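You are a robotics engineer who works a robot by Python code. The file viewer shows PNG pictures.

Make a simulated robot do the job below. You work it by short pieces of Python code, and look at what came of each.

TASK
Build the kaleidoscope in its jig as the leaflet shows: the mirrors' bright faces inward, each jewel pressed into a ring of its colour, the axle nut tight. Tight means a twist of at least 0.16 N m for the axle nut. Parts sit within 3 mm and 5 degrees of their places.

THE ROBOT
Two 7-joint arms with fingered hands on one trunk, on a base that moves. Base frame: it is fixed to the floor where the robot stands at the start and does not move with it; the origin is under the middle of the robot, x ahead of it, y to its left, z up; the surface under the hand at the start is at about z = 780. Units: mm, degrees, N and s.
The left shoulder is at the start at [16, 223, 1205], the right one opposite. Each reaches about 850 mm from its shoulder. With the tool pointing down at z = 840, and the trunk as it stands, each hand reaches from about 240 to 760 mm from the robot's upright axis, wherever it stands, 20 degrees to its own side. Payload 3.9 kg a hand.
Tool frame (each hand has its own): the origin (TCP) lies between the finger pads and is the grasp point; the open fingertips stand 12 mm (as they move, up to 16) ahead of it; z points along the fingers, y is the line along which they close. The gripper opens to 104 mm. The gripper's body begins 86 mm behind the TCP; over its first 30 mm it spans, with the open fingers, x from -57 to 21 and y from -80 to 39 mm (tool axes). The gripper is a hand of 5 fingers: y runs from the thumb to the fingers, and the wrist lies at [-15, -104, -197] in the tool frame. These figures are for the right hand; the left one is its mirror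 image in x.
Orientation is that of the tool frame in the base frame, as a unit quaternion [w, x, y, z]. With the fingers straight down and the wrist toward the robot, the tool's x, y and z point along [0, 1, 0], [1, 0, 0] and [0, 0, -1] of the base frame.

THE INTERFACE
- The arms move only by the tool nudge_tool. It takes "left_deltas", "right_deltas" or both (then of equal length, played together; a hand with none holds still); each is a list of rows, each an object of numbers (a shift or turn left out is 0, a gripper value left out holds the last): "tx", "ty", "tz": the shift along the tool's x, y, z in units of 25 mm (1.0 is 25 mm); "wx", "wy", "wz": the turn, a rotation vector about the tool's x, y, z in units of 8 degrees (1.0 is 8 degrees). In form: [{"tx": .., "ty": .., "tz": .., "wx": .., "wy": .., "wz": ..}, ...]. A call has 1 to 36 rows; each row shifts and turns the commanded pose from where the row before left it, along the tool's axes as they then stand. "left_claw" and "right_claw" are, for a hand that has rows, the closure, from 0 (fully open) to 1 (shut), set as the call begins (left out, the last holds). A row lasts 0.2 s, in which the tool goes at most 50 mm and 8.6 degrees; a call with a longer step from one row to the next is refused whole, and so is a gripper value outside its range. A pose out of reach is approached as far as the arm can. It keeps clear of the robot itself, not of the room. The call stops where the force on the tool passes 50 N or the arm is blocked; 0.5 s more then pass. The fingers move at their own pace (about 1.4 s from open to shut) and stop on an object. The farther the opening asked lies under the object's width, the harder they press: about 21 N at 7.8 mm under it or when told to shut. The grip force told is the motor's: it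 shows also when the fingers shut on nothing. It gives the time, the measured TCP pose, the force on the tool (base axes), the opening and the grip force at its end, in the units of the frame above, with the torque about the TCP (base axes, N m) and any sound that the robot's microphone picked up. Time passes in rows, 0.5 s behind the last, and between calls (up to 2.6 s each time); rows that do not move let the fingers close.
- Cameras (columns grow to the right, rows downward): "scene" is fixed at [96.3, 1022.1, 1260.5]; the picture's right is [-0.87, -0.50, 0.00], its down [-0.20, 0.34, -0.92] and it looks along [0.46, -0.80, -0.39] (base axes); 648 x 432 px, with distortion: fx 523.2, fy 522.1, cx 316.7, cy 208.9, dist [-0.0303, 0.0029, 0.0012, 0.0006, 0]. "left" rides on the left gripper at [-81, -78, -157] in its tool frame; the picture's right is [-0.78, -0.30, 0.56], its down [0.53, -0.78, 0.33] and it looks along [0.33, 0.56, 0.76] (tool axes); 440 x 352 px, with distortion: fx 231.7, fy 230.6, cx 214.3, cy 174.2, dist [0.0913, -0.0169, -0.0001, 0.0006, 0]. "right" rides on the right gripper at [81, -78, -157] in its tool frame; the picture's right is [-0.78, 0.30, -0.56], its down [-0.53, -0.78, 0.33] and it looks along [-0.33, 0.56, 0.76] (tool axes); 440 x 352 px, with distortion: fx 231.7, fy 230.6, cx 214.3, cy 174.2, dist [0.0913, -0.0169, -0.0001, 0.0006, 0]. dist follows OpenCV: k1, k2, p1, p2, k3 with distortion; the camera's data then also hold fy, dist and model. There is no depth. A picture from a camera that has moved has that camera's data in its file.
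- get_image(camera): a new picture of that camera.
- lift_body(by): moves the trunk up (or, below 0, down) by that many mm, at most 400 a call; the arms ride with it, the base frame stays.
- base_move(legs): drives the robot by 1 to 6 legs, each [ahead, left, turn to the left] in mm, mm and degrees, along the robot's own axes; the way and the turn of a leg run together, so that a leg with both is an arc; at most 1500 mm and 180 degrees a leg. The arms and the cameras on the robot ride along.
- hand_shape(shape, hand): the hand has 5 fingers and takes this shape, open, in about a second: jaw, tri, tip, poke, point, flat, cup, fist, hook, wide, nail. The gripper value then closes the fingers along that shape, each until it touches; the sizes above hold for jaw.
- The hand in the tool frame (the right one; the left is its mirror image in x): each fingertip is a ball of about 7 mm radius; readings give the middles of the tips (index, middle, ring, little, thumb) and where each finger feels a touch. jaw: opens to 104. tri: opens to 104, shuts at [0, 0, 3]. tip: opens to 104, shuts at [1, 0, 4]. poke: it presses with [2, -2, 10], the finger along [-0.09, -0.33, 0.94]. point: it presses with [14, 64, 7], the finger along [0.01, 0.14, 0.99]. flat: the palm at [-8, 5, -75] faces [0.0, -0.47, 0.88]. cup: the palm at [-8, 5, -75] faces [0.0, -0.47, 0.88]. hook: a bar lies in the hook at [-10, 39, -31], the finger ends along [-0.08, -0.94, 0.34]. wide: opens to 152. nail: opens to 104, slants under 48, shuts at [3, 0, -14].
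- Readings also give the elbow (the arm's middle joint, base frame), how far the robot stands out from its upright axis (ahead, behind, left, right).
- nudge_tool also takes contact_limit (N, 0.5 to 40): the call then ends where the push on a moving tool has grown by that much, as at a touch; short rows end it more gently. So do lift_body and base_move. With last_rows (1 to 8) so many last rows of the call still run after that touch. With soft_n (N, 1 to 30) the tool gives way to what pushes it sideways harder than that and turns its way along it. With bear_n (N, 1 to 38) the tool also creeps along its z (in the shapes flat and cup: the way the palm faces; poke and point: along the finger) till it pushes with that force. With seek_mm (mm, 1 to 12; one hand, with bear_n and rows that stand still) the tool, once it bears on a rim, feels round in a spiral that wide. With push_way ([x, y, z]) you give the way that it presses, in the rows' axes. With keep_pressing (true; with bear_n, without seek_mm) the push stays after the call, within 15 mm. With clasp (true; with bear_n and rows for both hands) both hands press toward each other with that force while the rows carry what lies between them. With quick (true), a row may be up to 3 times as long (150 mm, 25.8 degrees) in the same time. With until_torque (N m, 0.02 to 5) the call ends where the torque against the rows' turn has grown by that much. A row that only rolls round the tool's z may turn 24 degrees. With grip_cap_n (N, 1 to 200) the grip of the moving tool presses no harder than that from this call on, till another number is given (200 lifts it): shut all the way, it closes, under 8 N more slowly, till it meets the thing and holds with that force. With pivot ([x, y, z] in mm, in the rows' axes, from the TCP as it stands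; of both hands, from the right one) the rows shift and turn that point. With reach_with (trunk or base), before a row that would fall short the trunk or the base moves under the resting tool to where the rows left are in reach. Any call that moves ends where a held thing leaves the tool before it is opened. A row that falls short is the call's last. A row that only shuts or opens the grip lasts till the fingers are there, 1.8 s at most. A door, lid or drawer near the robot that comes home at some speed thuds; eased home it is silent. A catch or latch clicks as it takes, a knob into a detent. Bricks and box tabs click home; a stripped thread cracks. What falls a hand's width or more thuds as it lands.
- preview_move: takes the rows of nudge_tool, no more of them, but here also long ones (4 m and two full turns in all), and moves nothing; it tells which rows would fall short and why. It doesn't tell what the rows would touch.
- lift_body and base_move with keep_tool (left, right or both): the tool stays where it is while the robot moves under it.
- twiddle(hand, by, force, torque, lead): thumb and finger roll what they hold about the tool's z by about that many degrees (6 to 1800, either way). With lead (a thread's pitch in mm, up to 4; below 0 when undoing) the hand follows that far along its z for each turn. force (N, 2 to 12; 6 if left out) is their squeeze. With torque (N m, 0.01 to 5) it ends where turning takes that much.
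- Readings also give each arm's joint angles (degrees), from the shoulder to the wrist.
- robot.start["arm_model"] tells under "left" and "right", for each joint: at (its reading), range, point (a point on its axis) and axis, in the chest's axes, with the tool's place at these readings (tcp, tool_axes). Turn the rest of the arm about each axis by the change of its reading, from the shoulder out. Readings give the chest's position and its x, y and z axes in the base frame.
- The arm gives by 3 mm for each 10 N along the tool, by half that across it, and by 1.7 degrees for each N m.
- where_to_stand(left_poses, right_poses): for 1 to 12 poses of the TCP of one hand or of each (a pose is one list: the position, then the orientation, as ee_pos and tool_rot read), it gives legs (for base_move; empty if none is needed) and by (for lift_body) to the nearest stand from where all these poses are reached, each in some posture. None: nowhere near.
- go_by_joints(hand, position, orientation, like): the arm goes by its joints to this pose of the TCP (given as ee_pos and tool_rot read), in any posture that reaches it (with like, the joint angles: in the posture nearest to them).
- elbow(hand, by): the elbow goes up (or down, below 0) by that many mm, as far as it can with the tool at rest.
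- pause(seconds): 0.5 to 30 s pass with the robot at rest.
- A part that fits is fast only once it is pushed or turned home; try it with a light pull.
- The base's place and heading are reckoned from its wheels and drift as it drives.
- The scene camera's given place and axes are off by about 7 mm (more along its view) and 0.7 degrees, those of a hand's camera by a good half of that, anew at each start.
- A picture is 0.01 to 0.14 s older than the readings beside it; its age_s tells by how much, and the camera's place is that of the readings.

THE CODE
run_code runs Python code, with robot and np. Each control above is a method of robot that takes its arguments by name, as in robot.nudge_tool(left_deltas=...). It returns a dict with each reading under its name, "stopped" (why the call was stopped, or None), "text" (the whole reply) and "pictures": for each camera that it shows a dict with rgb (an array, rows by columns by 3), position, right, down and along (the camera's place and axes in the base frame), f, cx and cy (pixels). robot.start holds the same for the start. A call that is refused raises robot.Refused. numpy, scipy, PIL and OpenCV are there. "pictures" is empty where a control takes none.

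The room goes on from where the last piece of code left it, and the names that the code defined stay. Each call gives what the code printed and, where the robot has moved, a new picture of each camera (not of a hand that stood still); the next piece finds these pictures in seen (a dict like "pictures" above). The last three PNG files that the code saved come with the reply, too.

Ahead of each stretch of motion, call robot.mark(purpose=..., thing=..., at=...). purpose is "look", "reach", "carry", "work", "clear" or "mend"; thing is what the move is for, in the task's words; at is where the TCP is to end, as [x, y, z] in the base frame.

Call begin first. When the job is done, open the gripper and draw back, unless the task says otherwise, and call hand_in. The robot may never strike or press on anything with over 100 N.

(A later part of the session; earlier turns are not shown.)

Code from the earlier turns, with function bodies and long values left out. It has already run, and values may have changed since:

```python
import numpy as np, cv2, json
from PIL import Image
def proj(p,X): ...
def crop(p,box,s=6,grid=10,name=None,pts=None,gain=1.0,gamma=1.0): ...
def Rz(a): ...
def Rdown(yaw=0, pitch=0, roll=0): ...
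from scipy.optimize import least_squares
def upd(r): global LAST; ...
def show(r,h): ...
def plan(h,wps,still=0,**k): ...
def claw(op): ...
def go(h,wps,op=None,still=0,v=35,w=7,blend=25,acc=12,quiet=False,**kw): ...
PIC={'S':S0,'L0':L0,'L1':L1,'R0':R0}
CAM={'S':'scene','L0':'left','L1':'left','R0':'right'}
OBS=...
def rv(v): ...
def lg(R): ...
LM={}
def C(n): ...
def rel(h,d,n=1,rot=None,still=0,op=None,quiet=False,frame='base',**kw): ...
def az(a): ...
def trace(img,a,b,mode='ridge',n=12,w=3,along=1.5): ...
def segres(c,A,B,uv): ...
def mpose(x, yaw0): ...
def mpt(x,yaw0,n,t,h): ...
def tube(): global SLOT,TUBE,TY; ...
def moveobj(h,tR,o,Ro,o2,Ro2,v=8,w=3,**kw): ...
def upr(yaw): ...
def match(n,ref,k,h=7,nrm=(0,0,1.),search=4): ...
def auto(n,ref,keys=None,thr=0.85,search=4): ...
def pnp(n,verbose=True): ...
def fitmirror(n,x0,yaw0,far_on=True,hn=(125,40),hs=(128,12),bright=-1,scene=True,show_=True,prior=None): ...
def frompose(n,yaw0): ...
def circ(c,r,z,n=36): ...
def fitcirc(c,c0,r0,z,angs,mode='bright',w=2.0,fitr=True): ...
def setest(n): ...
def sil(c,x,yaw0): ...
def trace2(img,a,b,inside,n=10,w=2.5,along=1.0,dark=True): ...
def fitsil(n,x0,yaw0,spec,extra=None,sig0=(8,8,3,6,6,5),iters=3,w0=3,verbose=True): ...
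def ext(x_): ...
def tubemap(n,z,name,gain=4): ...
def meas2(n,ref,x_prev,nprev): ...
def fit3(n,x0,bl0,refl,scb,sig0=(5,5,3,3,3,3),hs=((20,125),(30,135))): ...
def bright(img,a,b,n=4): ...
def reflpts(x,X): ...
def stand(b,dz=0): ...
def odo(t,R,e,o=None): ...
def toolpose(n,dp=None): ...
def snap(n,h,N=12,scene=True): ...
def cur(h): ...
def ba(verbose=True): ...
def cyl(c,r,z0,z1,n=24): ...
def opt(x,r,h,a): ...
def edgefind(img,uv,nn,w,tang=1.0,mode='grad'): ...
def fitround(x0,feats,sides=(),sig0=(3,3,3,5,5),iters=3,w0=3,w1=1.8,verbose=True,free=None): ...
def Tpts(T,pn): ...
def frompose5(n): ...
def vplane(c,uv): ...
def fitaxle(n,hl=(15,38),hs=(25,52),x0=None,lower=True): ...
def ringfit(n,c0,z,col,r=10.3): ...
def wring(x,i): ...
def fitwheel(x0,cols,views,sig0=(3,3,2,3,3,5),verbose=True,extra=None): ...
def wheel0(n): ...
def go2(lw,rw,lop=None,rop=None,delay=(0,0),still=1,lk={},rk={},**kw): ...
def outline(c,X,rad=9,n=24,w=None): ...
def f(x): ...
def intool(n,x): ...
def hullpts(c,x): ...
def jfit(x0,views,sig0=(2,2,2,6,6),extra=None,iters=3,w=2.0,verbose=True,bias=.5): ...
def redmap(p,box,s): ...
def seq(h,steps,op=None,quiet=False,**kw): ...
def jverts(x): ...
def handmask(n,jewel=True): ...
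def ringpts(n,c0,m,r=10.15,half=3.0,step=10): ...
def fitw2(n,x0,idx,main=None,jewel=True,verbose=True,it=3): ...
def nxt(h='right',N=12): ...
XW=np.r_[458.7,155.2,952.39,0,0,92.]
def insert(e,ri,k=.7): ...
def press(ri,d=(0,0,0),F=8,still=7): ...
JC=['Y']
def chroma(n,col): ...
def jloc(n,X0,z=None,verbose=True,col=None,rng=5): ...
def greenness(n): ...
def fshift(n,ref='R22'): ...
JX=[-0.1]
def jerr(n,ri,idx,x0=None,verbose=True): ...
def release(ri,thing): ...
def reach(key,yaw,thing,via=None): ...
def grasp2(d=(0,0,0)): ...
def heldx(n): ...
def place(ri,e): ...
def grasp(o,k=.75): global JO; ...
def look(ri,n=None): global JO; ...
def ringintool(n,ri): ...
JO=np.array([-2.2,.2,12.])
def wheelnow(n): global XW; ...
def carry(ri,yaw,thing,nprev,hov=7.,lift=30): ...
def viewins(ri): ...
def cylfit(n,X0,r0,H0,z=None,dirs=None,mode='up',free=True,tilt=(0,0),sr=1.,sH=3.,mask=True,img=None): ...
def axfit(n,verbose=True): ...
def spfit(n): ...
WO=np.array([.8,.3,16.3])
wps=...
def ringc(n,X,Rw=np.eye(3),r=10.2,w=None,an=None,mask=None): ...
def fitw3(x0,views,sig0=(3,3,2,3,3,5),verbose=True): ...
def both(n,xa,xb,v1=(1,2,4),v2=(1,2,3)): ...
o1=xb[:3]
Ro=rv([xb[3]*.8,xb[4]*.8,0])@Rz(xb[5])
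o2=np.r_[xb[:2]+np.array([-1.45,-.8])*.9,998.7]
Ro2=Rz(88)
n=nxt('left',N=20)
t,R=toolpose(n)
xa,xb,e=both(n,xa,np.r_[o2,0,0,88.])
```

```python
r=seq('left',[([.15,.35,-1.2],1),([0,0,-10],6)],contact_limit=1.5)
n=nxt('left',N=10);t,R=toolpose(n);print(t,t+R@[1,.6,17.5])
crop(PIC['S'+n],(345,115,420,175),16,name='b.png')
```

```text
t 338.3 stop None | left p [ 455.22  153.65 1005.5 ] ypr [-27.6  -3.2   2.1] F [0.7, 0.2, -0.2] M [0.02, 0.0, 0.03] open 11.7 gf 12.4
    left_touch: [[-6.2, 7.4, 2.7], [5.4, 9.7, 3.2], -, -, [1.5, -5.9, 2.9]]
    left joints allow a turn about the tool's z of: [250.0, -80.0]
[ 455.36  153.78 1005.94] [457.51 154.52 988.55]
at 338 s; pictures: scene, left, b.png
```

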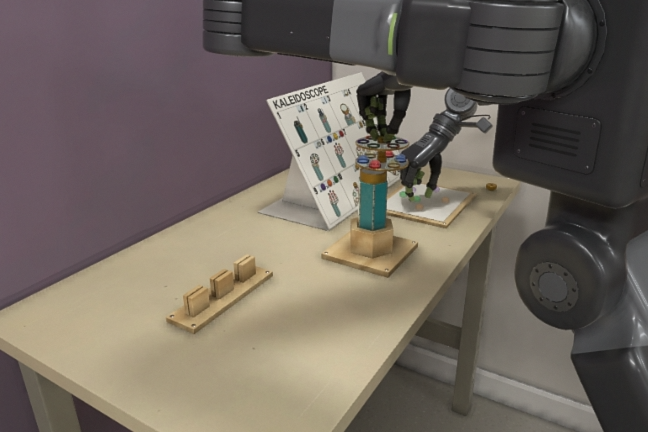

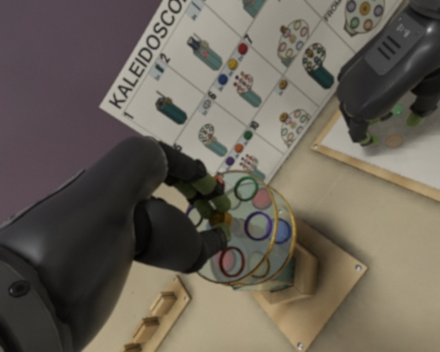

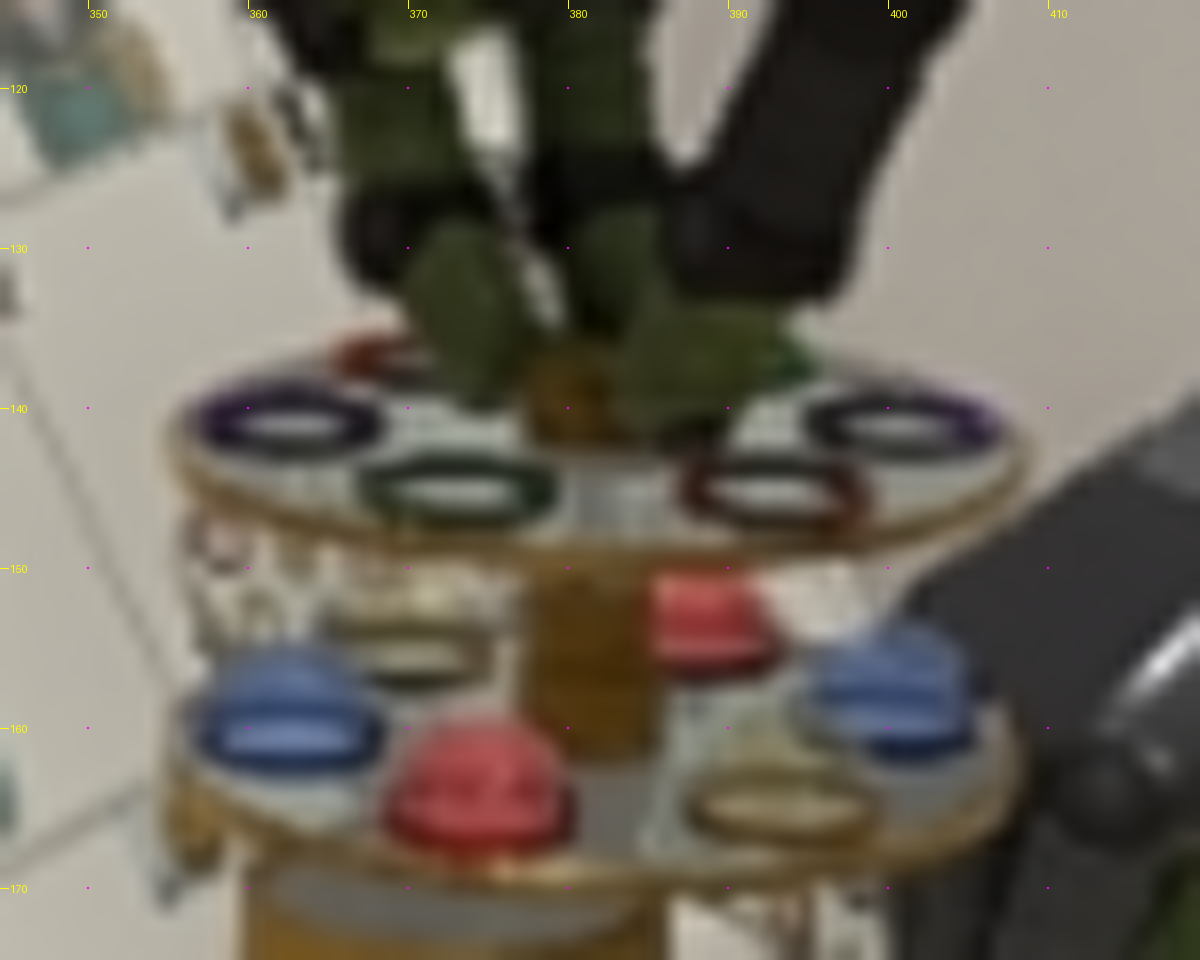

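```python
r=seq('left',[([0,0,-7],2),([0,0,-7],4)],contact_limit=3)
n=nxt('left',N=14);t,R=toolpose(n);print(t,t+R@[1,.6,17.5])
crop(PIC['S'+n],(345,120,420,180),16,name='b.png');crop(PIC[n],(195,195,255,245),14,name='a.png',gamma=.7)
```

```text
t 339.8 stop None | left p [454.41 154.75 992.7 ] ypr [-27.6  -3.2   2.1] F [0.1, 1.2, 1.3] M [-0.04, 0.0, -0.03] open 11.8 gf 12.1
    left_touch: [[-5.3, 7.3, 3.2], [6.2, 9.6, 3.1], -, -, [1.2, -5.8, 3.9]]
    left joints allow a turn about the tool's z of: [260.0, -70.0]
[454.59 154.45 992.07] [456.75 155.18 974.69]
at 340 s; pictures: scene, left, b.png, a.png
```

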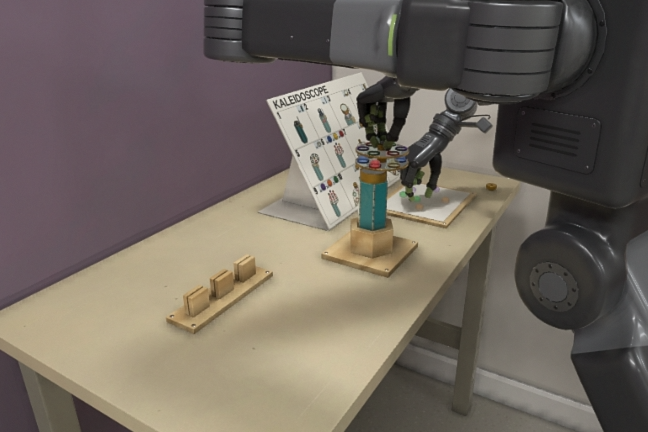

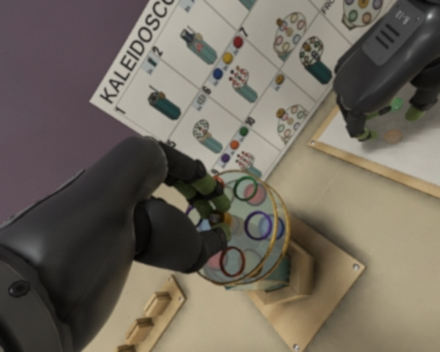

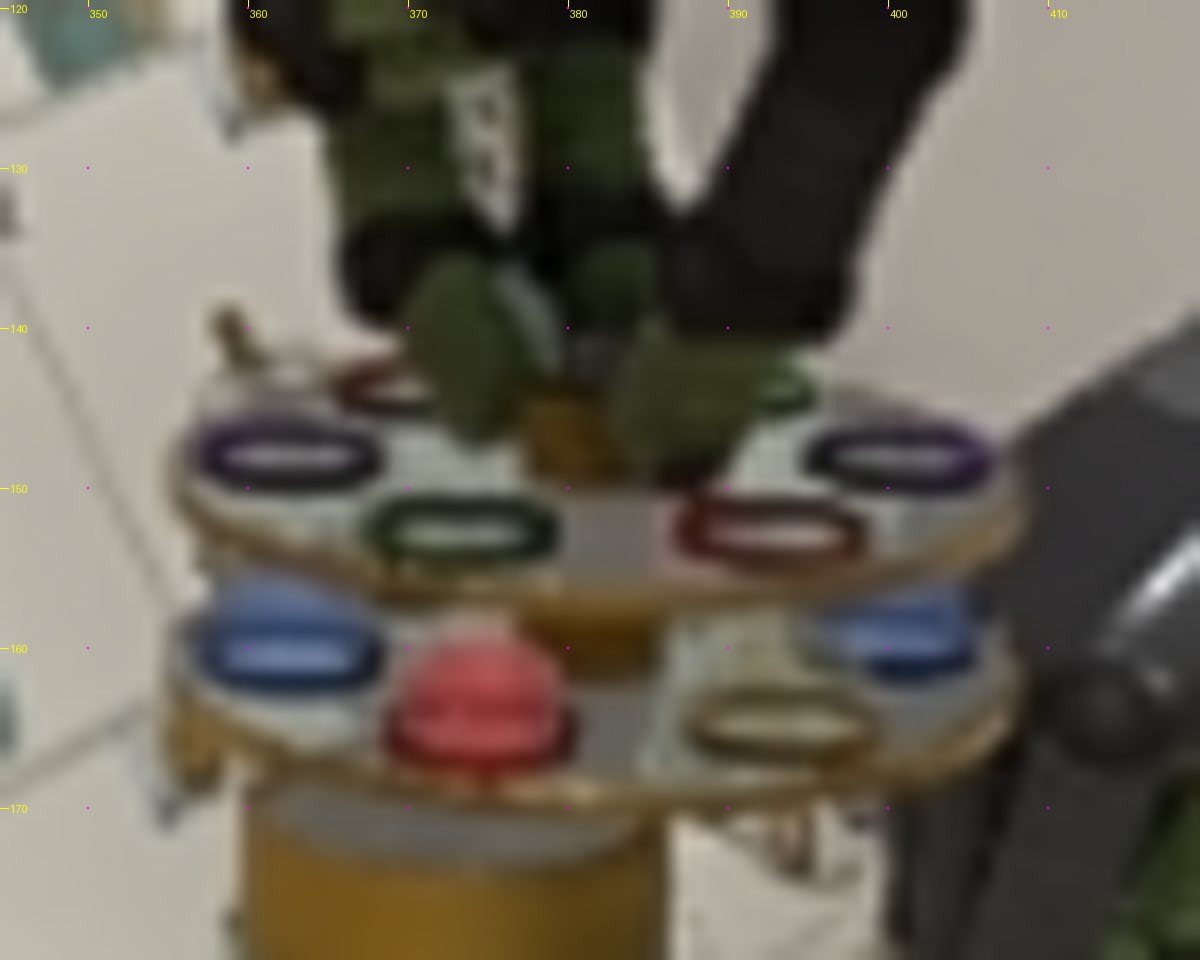

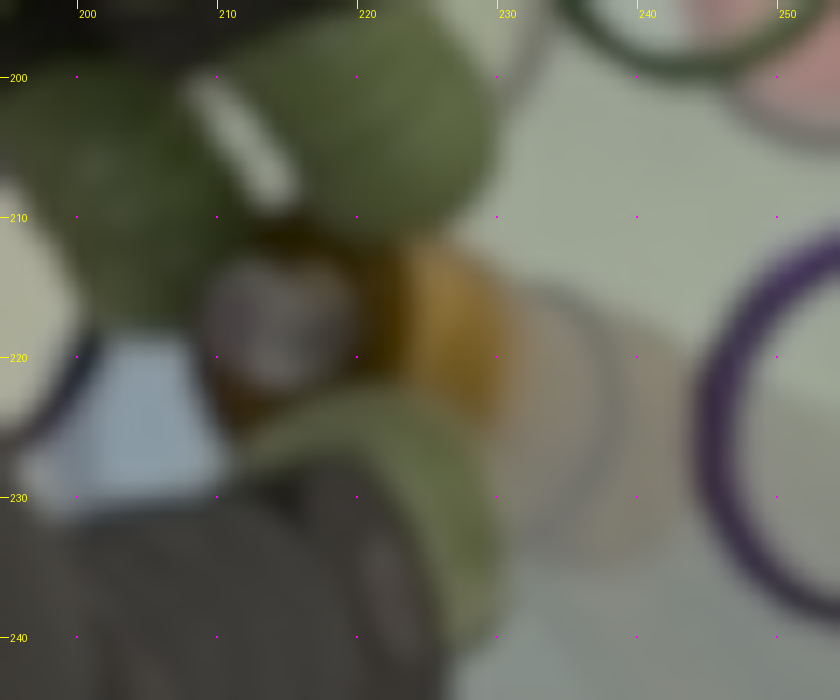

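```python
robot.mark(purpose='work',thing='second wheel',at=[455,154.5,992])
r=rel('left',[0,0,0],n=1,still=3,bear_n=5)
n=nxt('left',N=10);t,R=toolpose(n);print(t)
crop(PIC['S'+n],(345,120,420,180),16,name='b.png')
```

```text
t 340.8 stop None | left p [454.01 154.94 992.4 ] ypr [-27.5  -3.2   2.1] F [0.1, -0.1, 3.7] M [0.0, -0.03, -0.02] open 12.3 gf 11.6
    left_touch: [[-6.6, 7.2, 3.4], [5.6, 9.3, 2.6], -, -, [-0.1, -6.7, 3.7]]
    left joints allow a turn about the tool's z of: [260.0, -70.0]
[453.81 154.34 992.02]
at 341 s; pictures: scene, b.png
```

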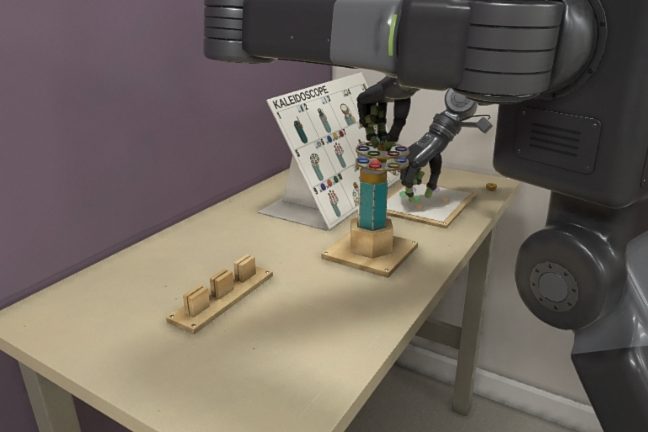

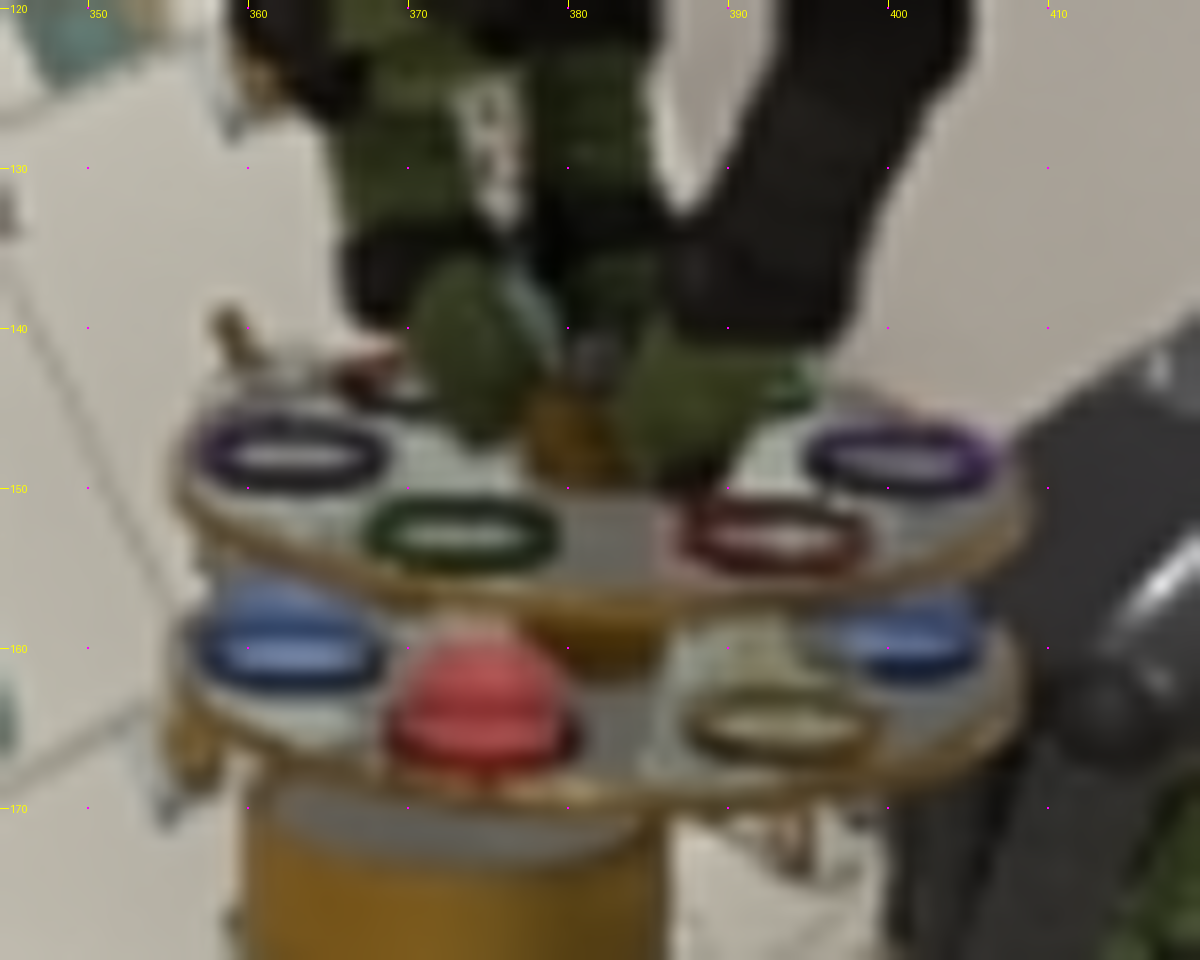

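```python
p,R=cur('left');Rk=Rdown(-15)
wps=[(p+[0,0,32],R),(np.array([520,240,1030.]),Rdown(-25)),(np.array([610,430,965.]),Rk)]
rows=[dict(tz=-1.5/25),{}]+plan('left',wps,v=35,blend=20,acc=9,still=0)
tx=robot.preview_move(left_deltas=rows)['text'];print(tx[:200])
if tx.startswith('every'):
    robot.mark(purpose='clear',thing='second wheel',at=[610,430,965])
    r=upd(robot.nudge_tool(left_deltas=rows,left_claw=claw(21)));show(r,'left')
    n=nxt();JC[0]='O';x,o,P=jloc(n,LM['O2']);print(toolpose(n)[0])
    W=Image.new('RGB',(1700,720));W.paste(crop(PIC[n],(160,180,250,270),8,pts=P,gain=1.2),(0,0));W.paste(crop(PIC['S'+n],(350,130,412,175),16),(720,0));W.save('a.png')
    X2w,ob=fitw3(np.r_[458.3,155.2,976.6,0,0,88],{'S'+n:[0,1,2,5]},sig0=(.5,.5,2,1,1,4))
```

```text
every row is in reach
left fingertips at the last pose, as now bent (base frame): [[623.0, 410.0, 963.0], [629.0, 427.0, 962.0], [617.0, 447.0, 1032.0], [618.0, 459.0, 1036.0], [604.0, 426.0, 964.0]]
t 345.2 stop None | left p [612.13 428.57 965.9 ] ypr [-14.8   0.1   0.5] F [0.3, -0.3, -0.4] M [0.03, 0.04, 0.0] open 20.9 gf 0.0
    left joints allow a turn about the tool's z of: [220.0, -110.0]
jewel [442.  -37.8 790.1] in tool [ 1.99 -0.12 32.95] n 24 bias 0.76 rms 0.16
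[443.51 -38.71 823.06]
wheel [458.19 155.23 975.15  -0.07  -0.67  87.36] sd [0.43 0.49 0.34 0.66 0.61 1.01] 
  res [[0.1, 0.0], [-0.8, -0.3], [-0.5, -0.0], [0.3, 0.0]]
at 345 s; pictures: scene, left, a.png
```

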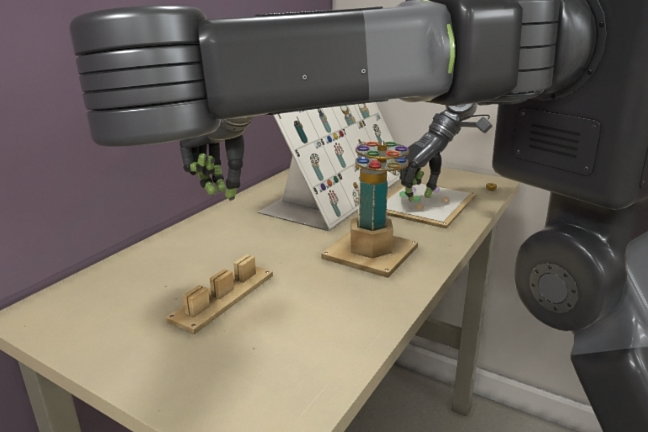

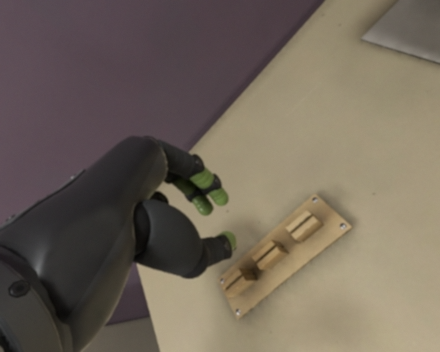

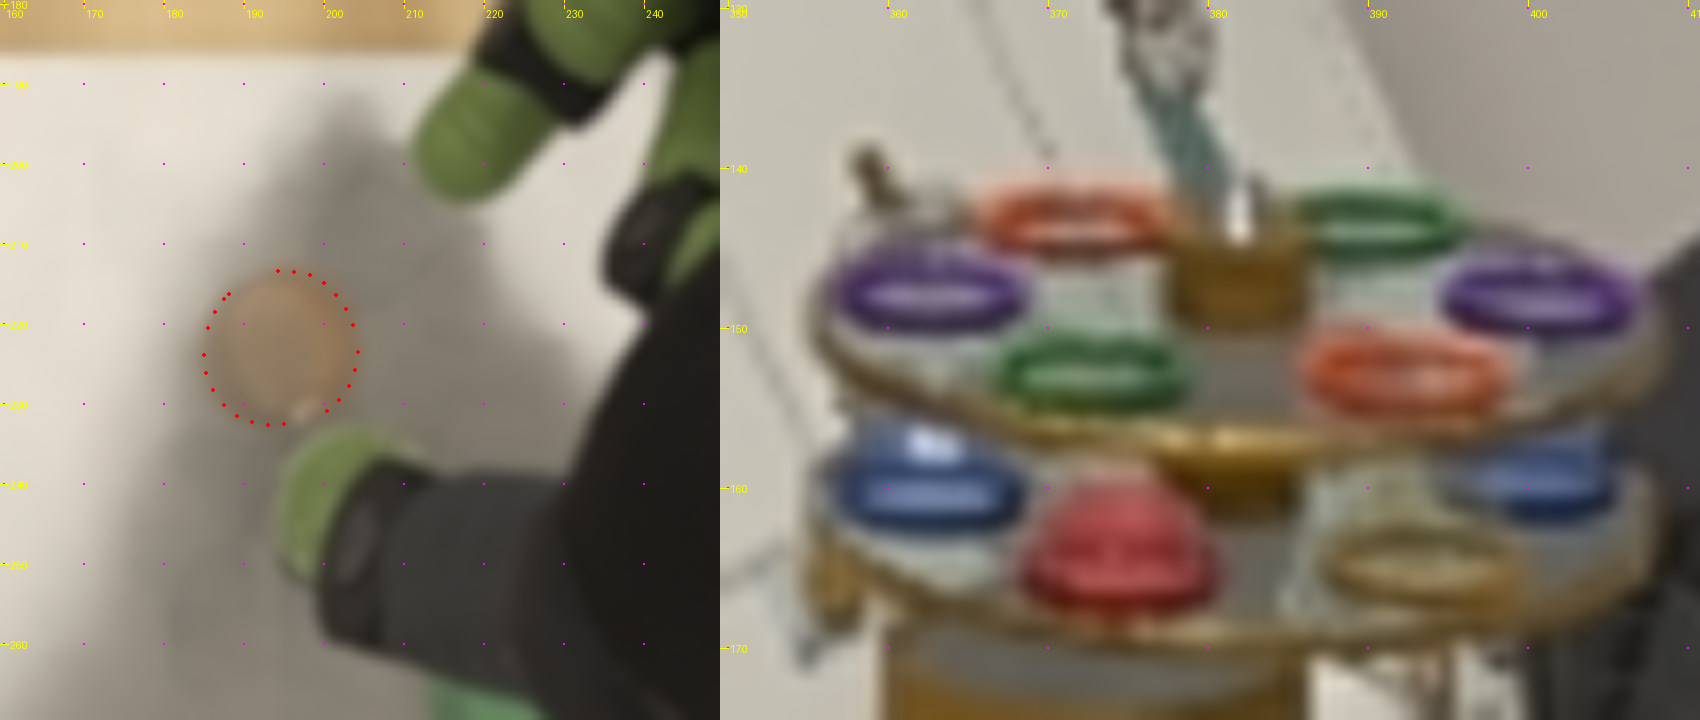

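```python
x1_,ob=fitwheel(np.r_[458.7,155.2,952.39,0,0,92],'RYB',{'SR26':[1,2,4,5]},sig0=(.1,.1,3,.1,.1,4),verbose=False)
x2_,ob=fitwheel(np.r_[458.7,155.2,976,0,0,88],'GOP',{'S'+n:[1,2,4,5]},sig0=(.1,.1,3,.1,.1,4),verbose=False)
print(x1_,x2_,x2_[2]-x1_[2])
XW1=XW.copy();XW=np.r_[458.5,155.2,952.39+x2_[2]-x1_[2],0,0,x2_[5]];COLS='GOP';FILLED=set();CLEAR=set();print(XW)
robot.mark(purpose='reach',thing='orange jewel',at=[442,-38,802])
def grasp(o,k=.75):
    global JO
    p,R=cur('right');d=R@np.array([(o[0]+.1)*k,(o[1]-.4)*k,0]);dz=-(o[2]-12-.8)
    r=seq('right',[(d+[0,0,dz+5.5],2),([0,0,-5.5],2)])
    n=nxt(N=8);t,R=toolpose(n);x,o2,P=jloc(n,t+R@np.array([0,0,12.]),rng=3)
    e=np.array([o2[0]+.1,o2[1]-.4,0]);e=np.where(np.abs(e)>[.8,1.5,0],e,0)
    n=grasp2(R@e*.7+[0,0,-max(o2[2]-13.5,0)])
    if n: JX[0]=float(np.clip(heldx(n)[0]+.2,-2.5,2.5));JO=np.array([JX[0],-.15+fshift(n).mean(),12.])
    return n
n=grasp(o,k=.9)
```

```text
[458.54 155.16 952.77  -0.    -0.01  91.94] [458.55 155.16 975.94   0.    -0.01  86.27] 23.17257010833646
[458.5  155.2  975.56   0.     0.    86.27]
t 347.1 stop None | right p [441.62 -37.67 802.3 ] ypr [55.2  0.  -0.3] F [0.0, -0.3, -0.4] M [0.01, 0.0, 0.01] open 28.3 gf 0.0
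    right joints allow a turn about the tool's z of: [10.0, -140.0]
jewel [441.1 -38.6 790.1] in tool [-0.56 -0.63 12.29] n 24 bias 0.96 rms 0.31
t 348.4 stop None | right p [442.13 -38.26 801.7 ] ypr [55.2  0.  -0.4] F [-0.1, -0.6, 2.5] M [-0.03, 0.03, -0.02] open 28.3 gf 0.1
    right_touch: [[3.3, 23.5, 12.3], -, -, -, [2.6, -26.4, 11.9]]
    right joints allow a turn about the tool's z of: [10.0, -140.0]
jewel [442.5 -38.8 789.5] in tool [-0.91  0.33 12.11] n 24 bias 0.87 rms 0.21
t 350.0 stop None | right p [442.43 -38.16 801.9 ] ypr [55.2 -0.1 -0.3] F [1.2, 0.5, 2.2] M [0.06, 0.0, -0.02] open 12.0 gf 4.7
    right_touch: [[1.3, 11.2, 7.1], -, -, -, [0.3, -9.4, 4.1]]
    right joints allow a turn about the tool's z of: [10.0, -140.0]
fingers [0.1 1.1]
jewel [442.6 -38.6 789.6] in tool [-0.73  0.24 12.11] n 12 bias 0.97 rms 0.18
at 350 s; pictures: scene, right, a.png
```

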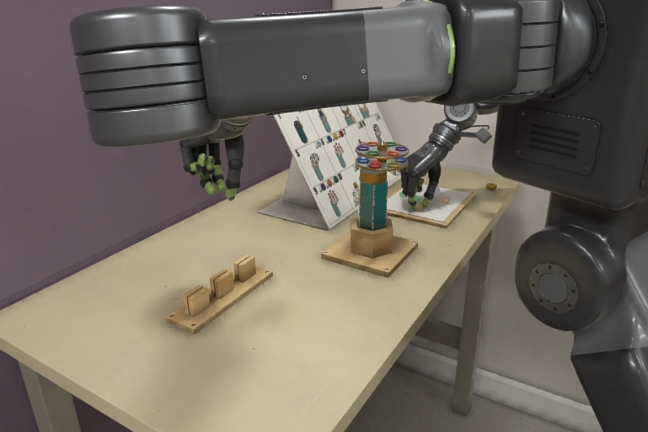

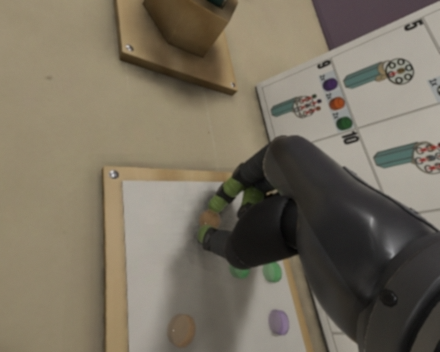

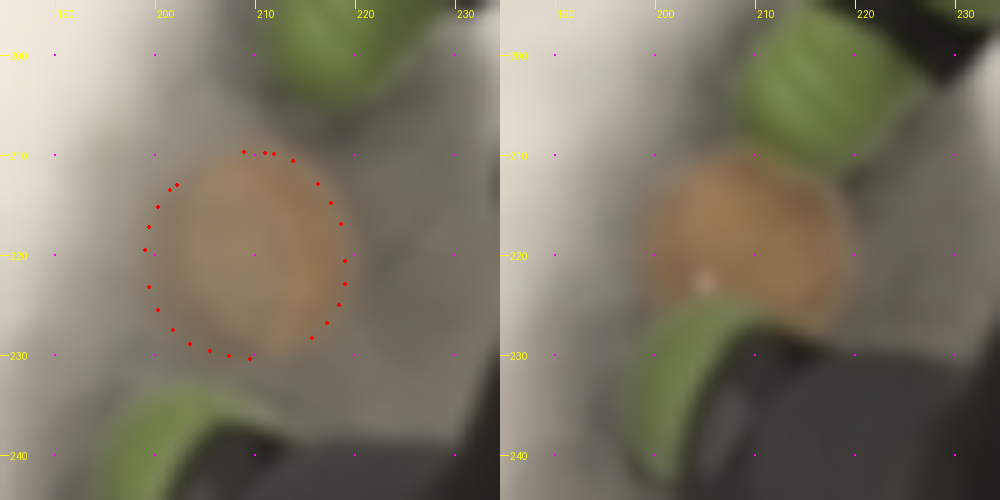

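```python
def wheelnow(n):
    global XW
    idx=[i for i in range(6) if i not in FILLED or (i in CLEAR)]
    x,ob=fitwheel(XW,COLS,{'S'+n:idx},sig0=(.15,.15,.3,.3,.3,4),verbose=False);XW=np.r_[XW[:5],x[5]];print('wheel az %.1f'%x[5])
n,x,e=carry(1,56,'orange jewel',n)
```

```text
wheel az 85.6
t 353.7 stop None | right p [ 427.84  175.82 1000.8 ] ypr [56.  0.  0.] F [0.3, -0.1, 0.7] M [-0.03, 0.01, -0.02] open 10.6 gf 5.0
    right_touch: [[0.3, 8.9, 3.8], -, -, -, [0.0, -9.3, 3.1]]
    right joints allow a turn about the tool's z of: [150.0, -180.0]
R97 {'j1': 0.27, 'j4': 0.77, 't3': 0.0}
fingers [-0.1  0.6] 0.25 JO [-0.53  0.11 12.  ]
wheel [458.22 155.39 975.56   0.     0.    86.2 ] {0: (14, 10.25, 0.18), 1: (26, 10.24, 0.17), 2: (27, 10.26, 0.2), 3: (28, 10.11, 0.29), 4: (0, 0, 0), 5: (0, 0, 0)}
tcp [ 427.7  175.9 1001.4] err [ 0.92 -0.79 -8.58]
at 354 s; pictures: scene, right, a.png
```

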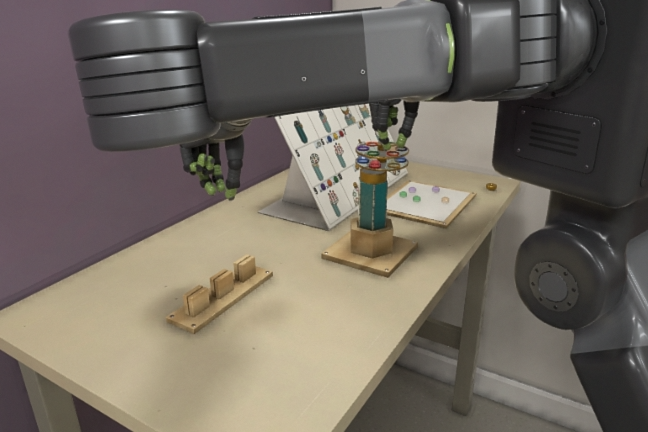

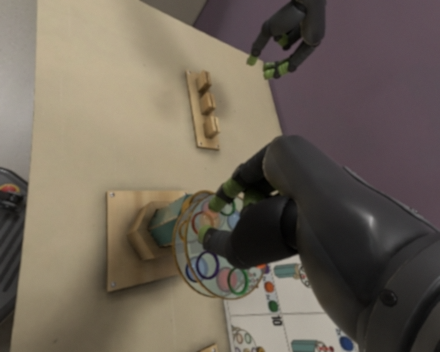

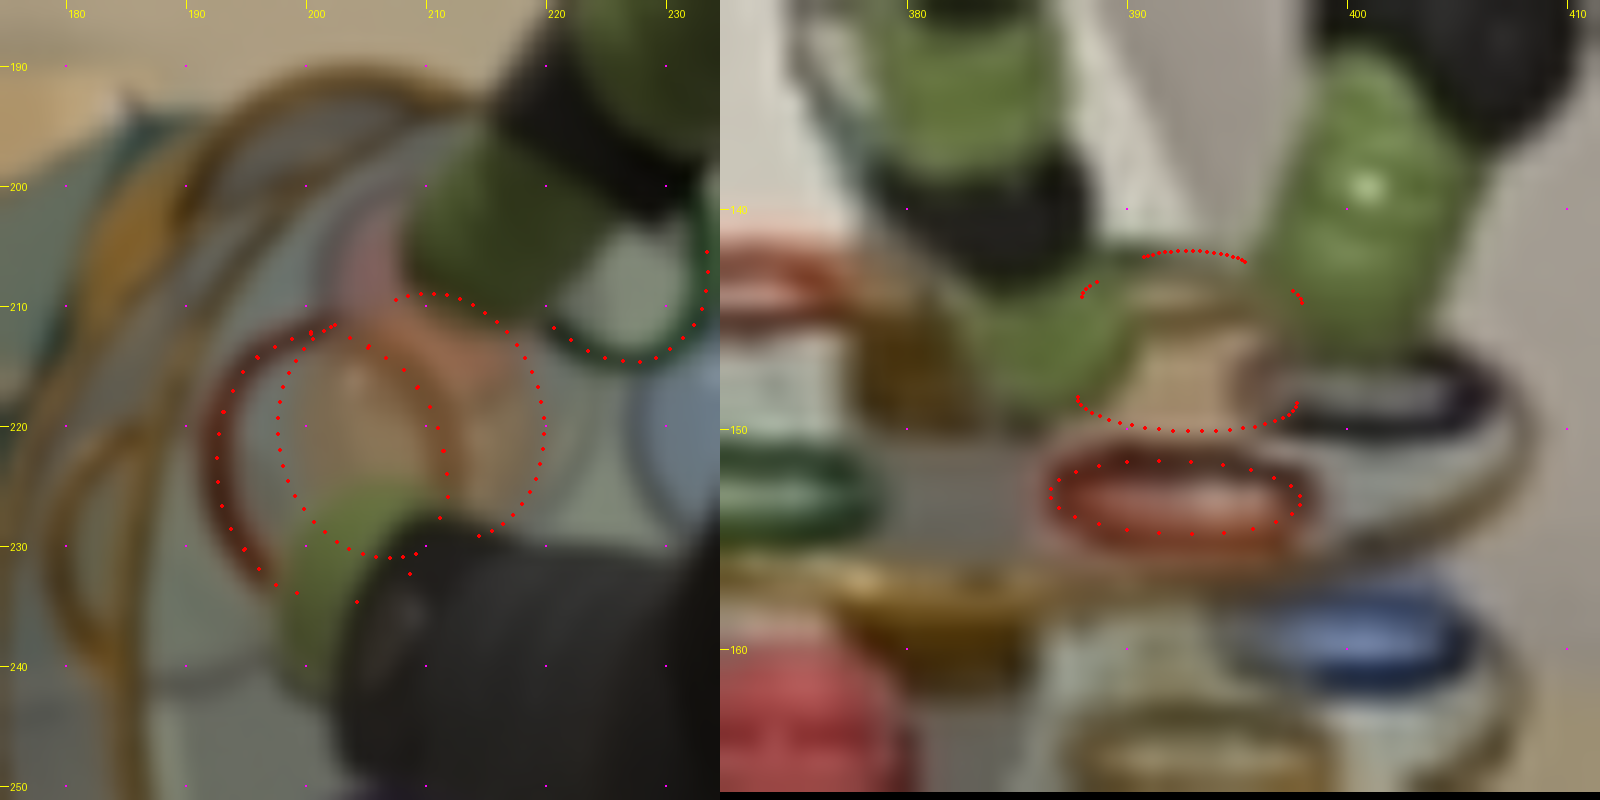

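```python
def place(ri,e):
    r=seq('right',[([e[0]*.8,e[1]*.8,e[2]+4.2],2),([0,0,0],1)])
    n,x,e=look(ri);Image.open('a.png').save('b.png')
    if np.hypot(e[0],e[1])>1.2: print('CHECK');return n,e
    return insert(e,ri,k=.45),None
n,e=place(1,e)
```

```text
t 354.5 stop None | right p [429.74 175.14 996.5 ] ypr [56.  0.  0.] F [-0.2, -0.6, 0.3] M [0.02, -0.01, 0.01] open 10.1 gf 4.8
    right_touch: [[0.3, 9.0, 4.0], -, -, -, [0.6, -9.7, 4.1]]
    right joints allow a turn about the tool's z of: [150.0, -180.0]
R98 {'j1': 0.29, 'j4': 0.8, 't3': 0.0}
fingers [-0.3  0.6] 0.1 JO [-0.53 -0.02 12.  ]
wheel [458.92 155.47 975.56   0.     0.    86.24] {0: (14, 10.28, 0.23), 1: (22, 10.31, 0.16), 2: (26, 10.22, 0.21), 3: (27, 10.06, 0.28), 4: (0, 0, 0), 5: (0, 0, 0)}
tcp [429.2 175.4 996.8] err [ 0.2  -0.13 -3.97]
t 355.8 stop None | right p [429.74 174.94 989.5 ] ypr [56.  0.  0.] F [0.1, -0.4, -0.7] M [-0.03, 0.01, 0.03] open 10.1 gf 5.0
    right_touch: [[-0.3, 8.8, 5.2], -, -, -, [0.1, -9.5, 4.3]]
    right joints allow a turn about the tool's z of: [150.0, -180.0]
tcp [429.6 174.8 990.4]
at 356 s; pictures: scene, right, b.png, a.png
```

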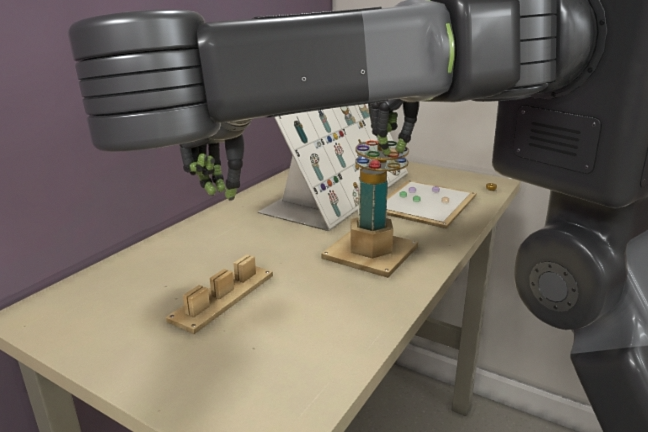

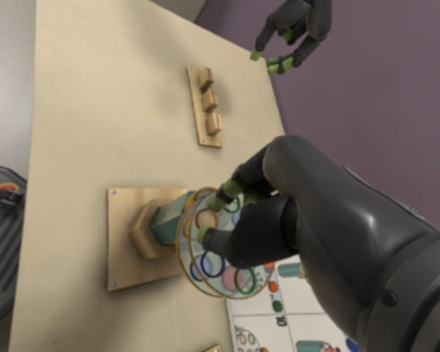

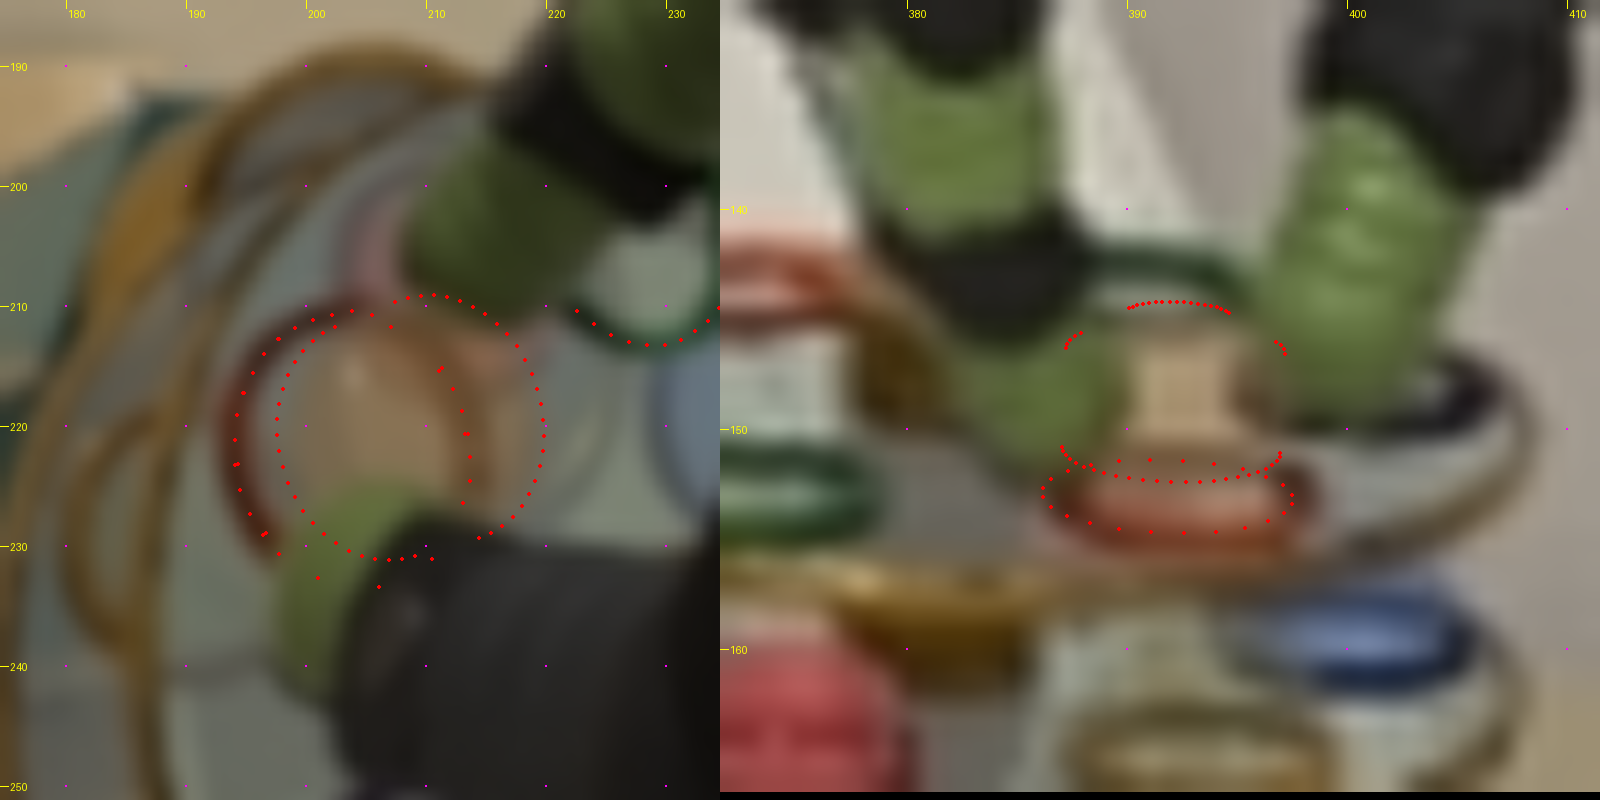

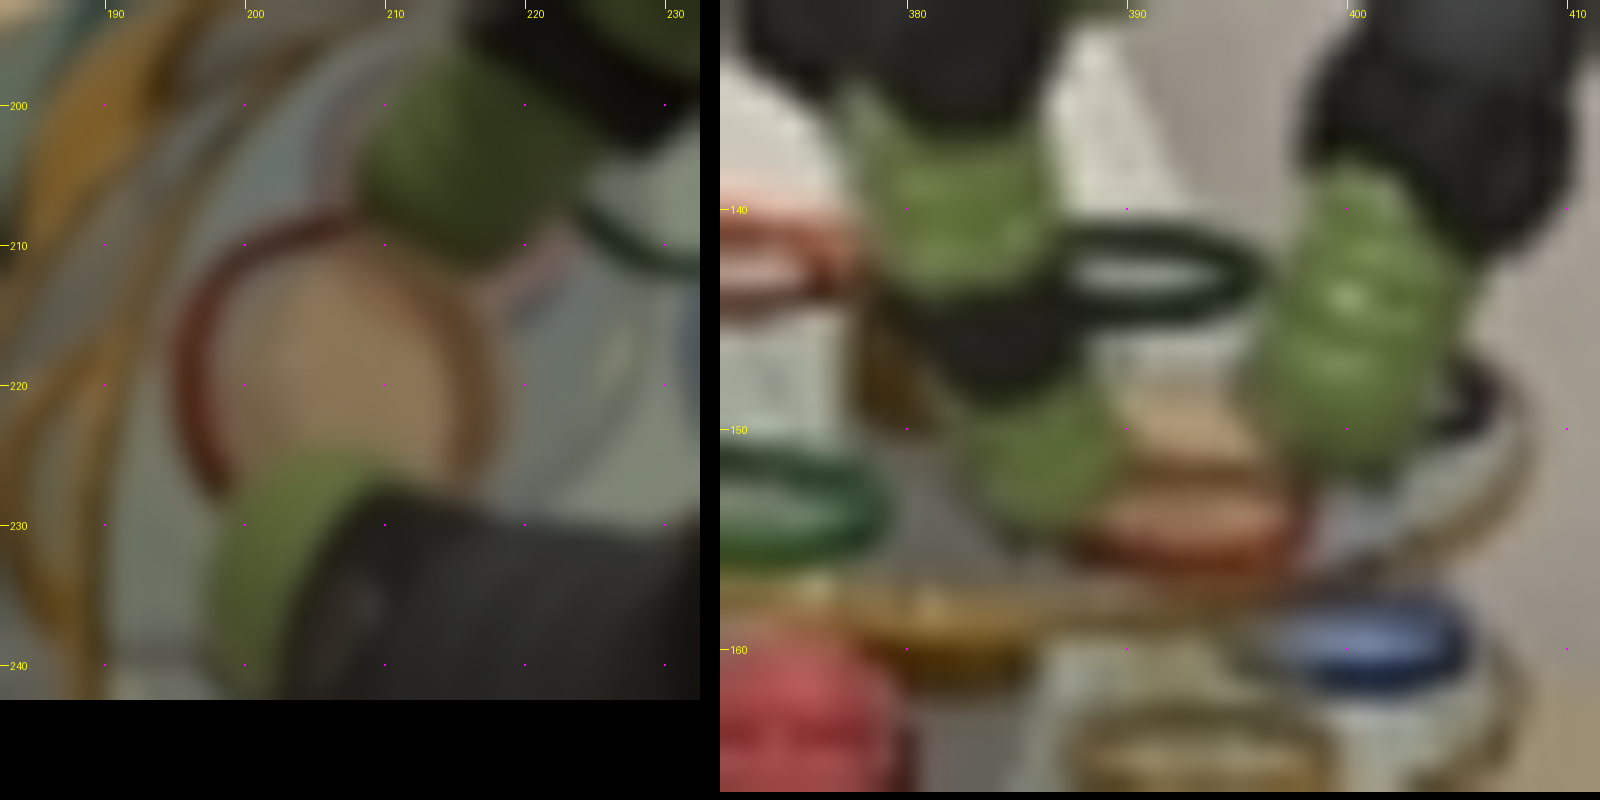

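```python
n=release(1,'orange jewel');o,R=ringintool(n,1)
```

```text
t 358.2 stop None | right p [ 429.95  174.34 1004.5 ] ypr [56.  0.  0.] F [-0.1, -0.1, 0.4] M [-0.03, 0.0, -0.01] open 21.1 gf 0.0
    right joints allow a turn about the tool's z of: [150.0, -180.0]
tcp [ 429.7  174.4 1004. ]
wheel [458.76 154.62 975.56   0.     0.    86.09] {0: (17, 10.27, 0.26), 1: (29, 10.21, 0.18), 2: (24, 10.23, 0.2), 3: (25, 10.07, 0.27), 4: (0, 0, 0), 5: (0, 0, 0)}
ring in tool [-0.2 -0.1 23.1]
at 358 s; pictures: scene, right, a.png
```

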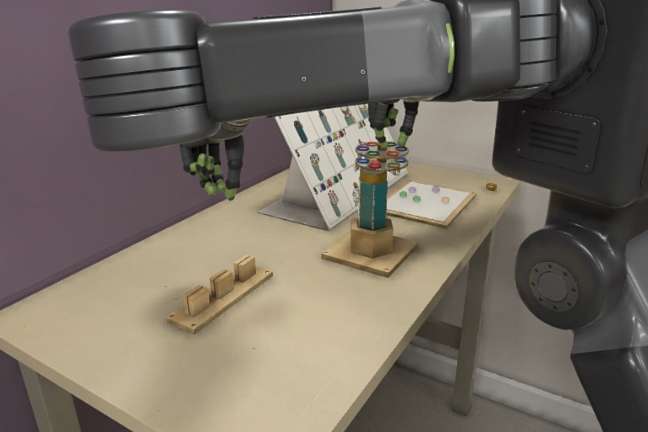

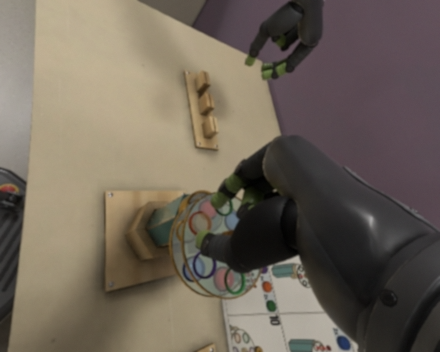

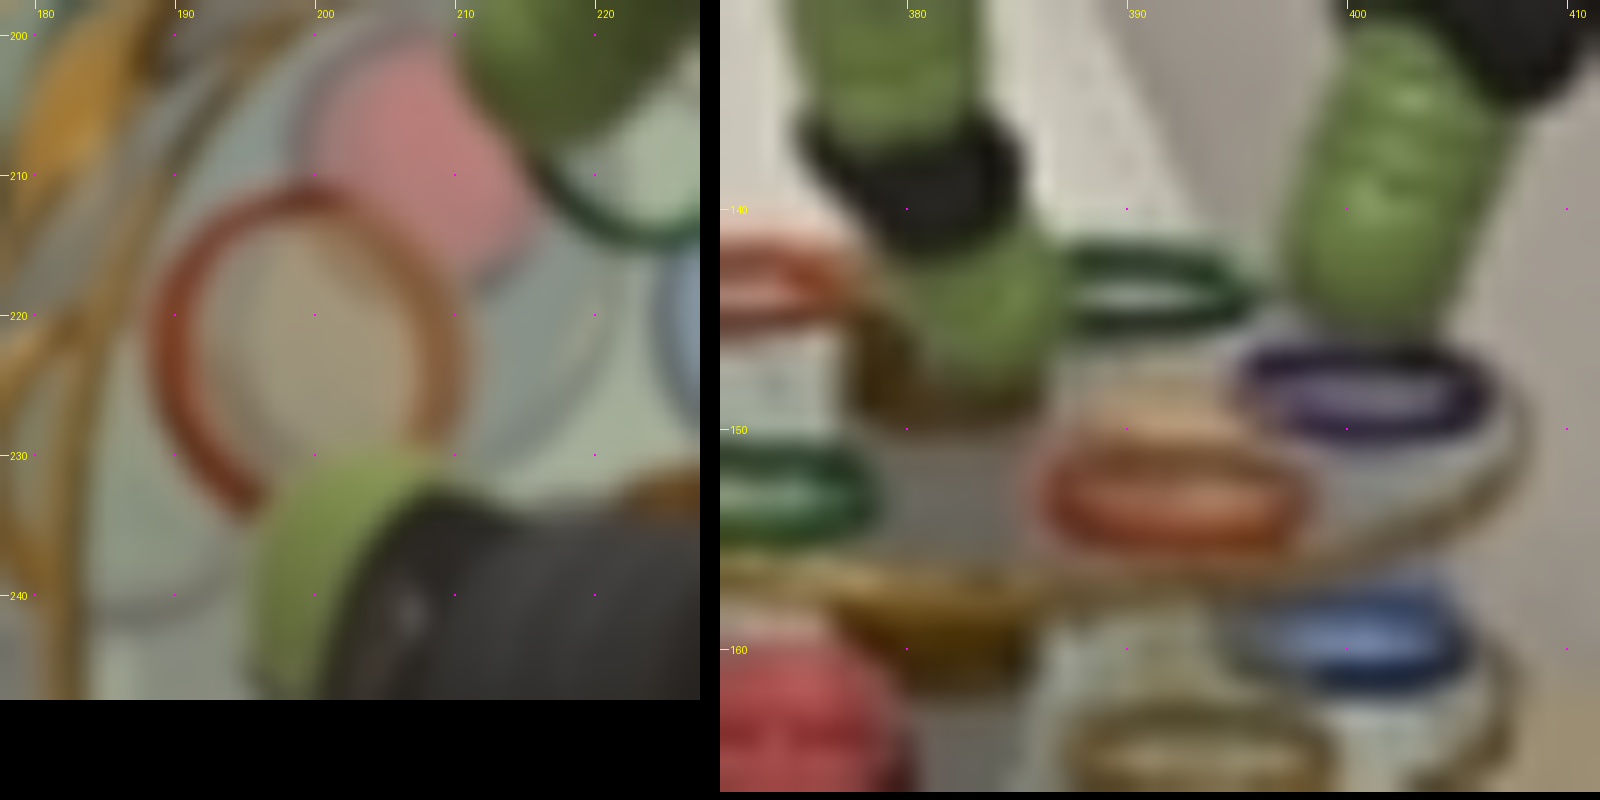

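```python
def reach(key,yaw,thing,via=None):
    JC[0]=key[0]
    Rg=Rdown(yaw,0,0);tgt=np.r_[LM[key][:2]+[-.5,0],818.];p,R=cur('right')
    Rh=rv(lg(Rg@R.T)*.15)@R
    if via is None: via=[(np.r_[p[:2],1030.],R),(np.array([p[0]*.8+tgt[0]*.2,85,1030.]),Rh)] if p[1]>145 else [(p+[0,0,24],R),(np.array([p[0]*.8+tgt[0]*.2,p[1]-55,p[2]+24]),Rh)]
    wps=via+[(tgt+[0,0,50],Rg),(tgt,Rg)]
    tx=robot.preview_move(right_deltas=plan('right',wps,v=35,blend=30,acc=9))['text']
    if not tx.startswith('every row'): print(tx);return None,None,None
    robot.mark(purpose='reach',thing=thing,at=[round(float(tgt[0]),1),round(float(tgt[1]),1),802.])
    r=go('right',wps,op=28,v=35,blend=30,acc=9,still=1)
    n=nxt()
    x,o,P=jloc(n,LM[key]);print('tcp',np.round(toolpose(n)[0],1),'aim',tgt)
    W=Image.new('RGB',(1700,720));W.paste(crop(PIC[n],(160,180,250,270),8,pts=P,gain=1.2),(0,0));W.paste(crop(PIC['S'+n],(350,130,412,175),16),(720,0));W.save('a.png')
    return n,x,o
ok=press(1,R@np.array([o[0]-.5,o[1]+1.1,0])*.6);Image.open('a.png').save('b.png')
if ok: CLEAR.add(1);n,x,o=reach('O1',45,'orange jewel')
```

```text
t 360.8 stop None | right p [430.53 175.85 999.2 ] ypr [56.  -0.  -0.1] F [-1.1, 0.4, 8.3] M [-0.01, 0.02, 0.02] open 0.0 gf 4.9
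    right joints allow a turn about the tool's z of: [150.0, -180.0]
    heard: snap
SNAP
t 364.9 stop None | right p [ 404.62 -109.08  814.5 ] ypr [44.9 -0.2 -0.1] F [-1.2, -0.6, 1.1] M [-0.01, 0.02, 0.0] open 28.5 gf 0.1
    right joints allow a turn about the tool's z of: [10.0, -150.0]
jewel [ 404.2 -107.5  790.1] in tool [ 1.36  1.47 24.29] n 24 bias 0.82 rms 0.18
tcp [ 404.1 -109.5  814.4] aim [ 402.71 -107.58  818.  ]
at 365 s; pictures: scene, right, b.png, a.png
```

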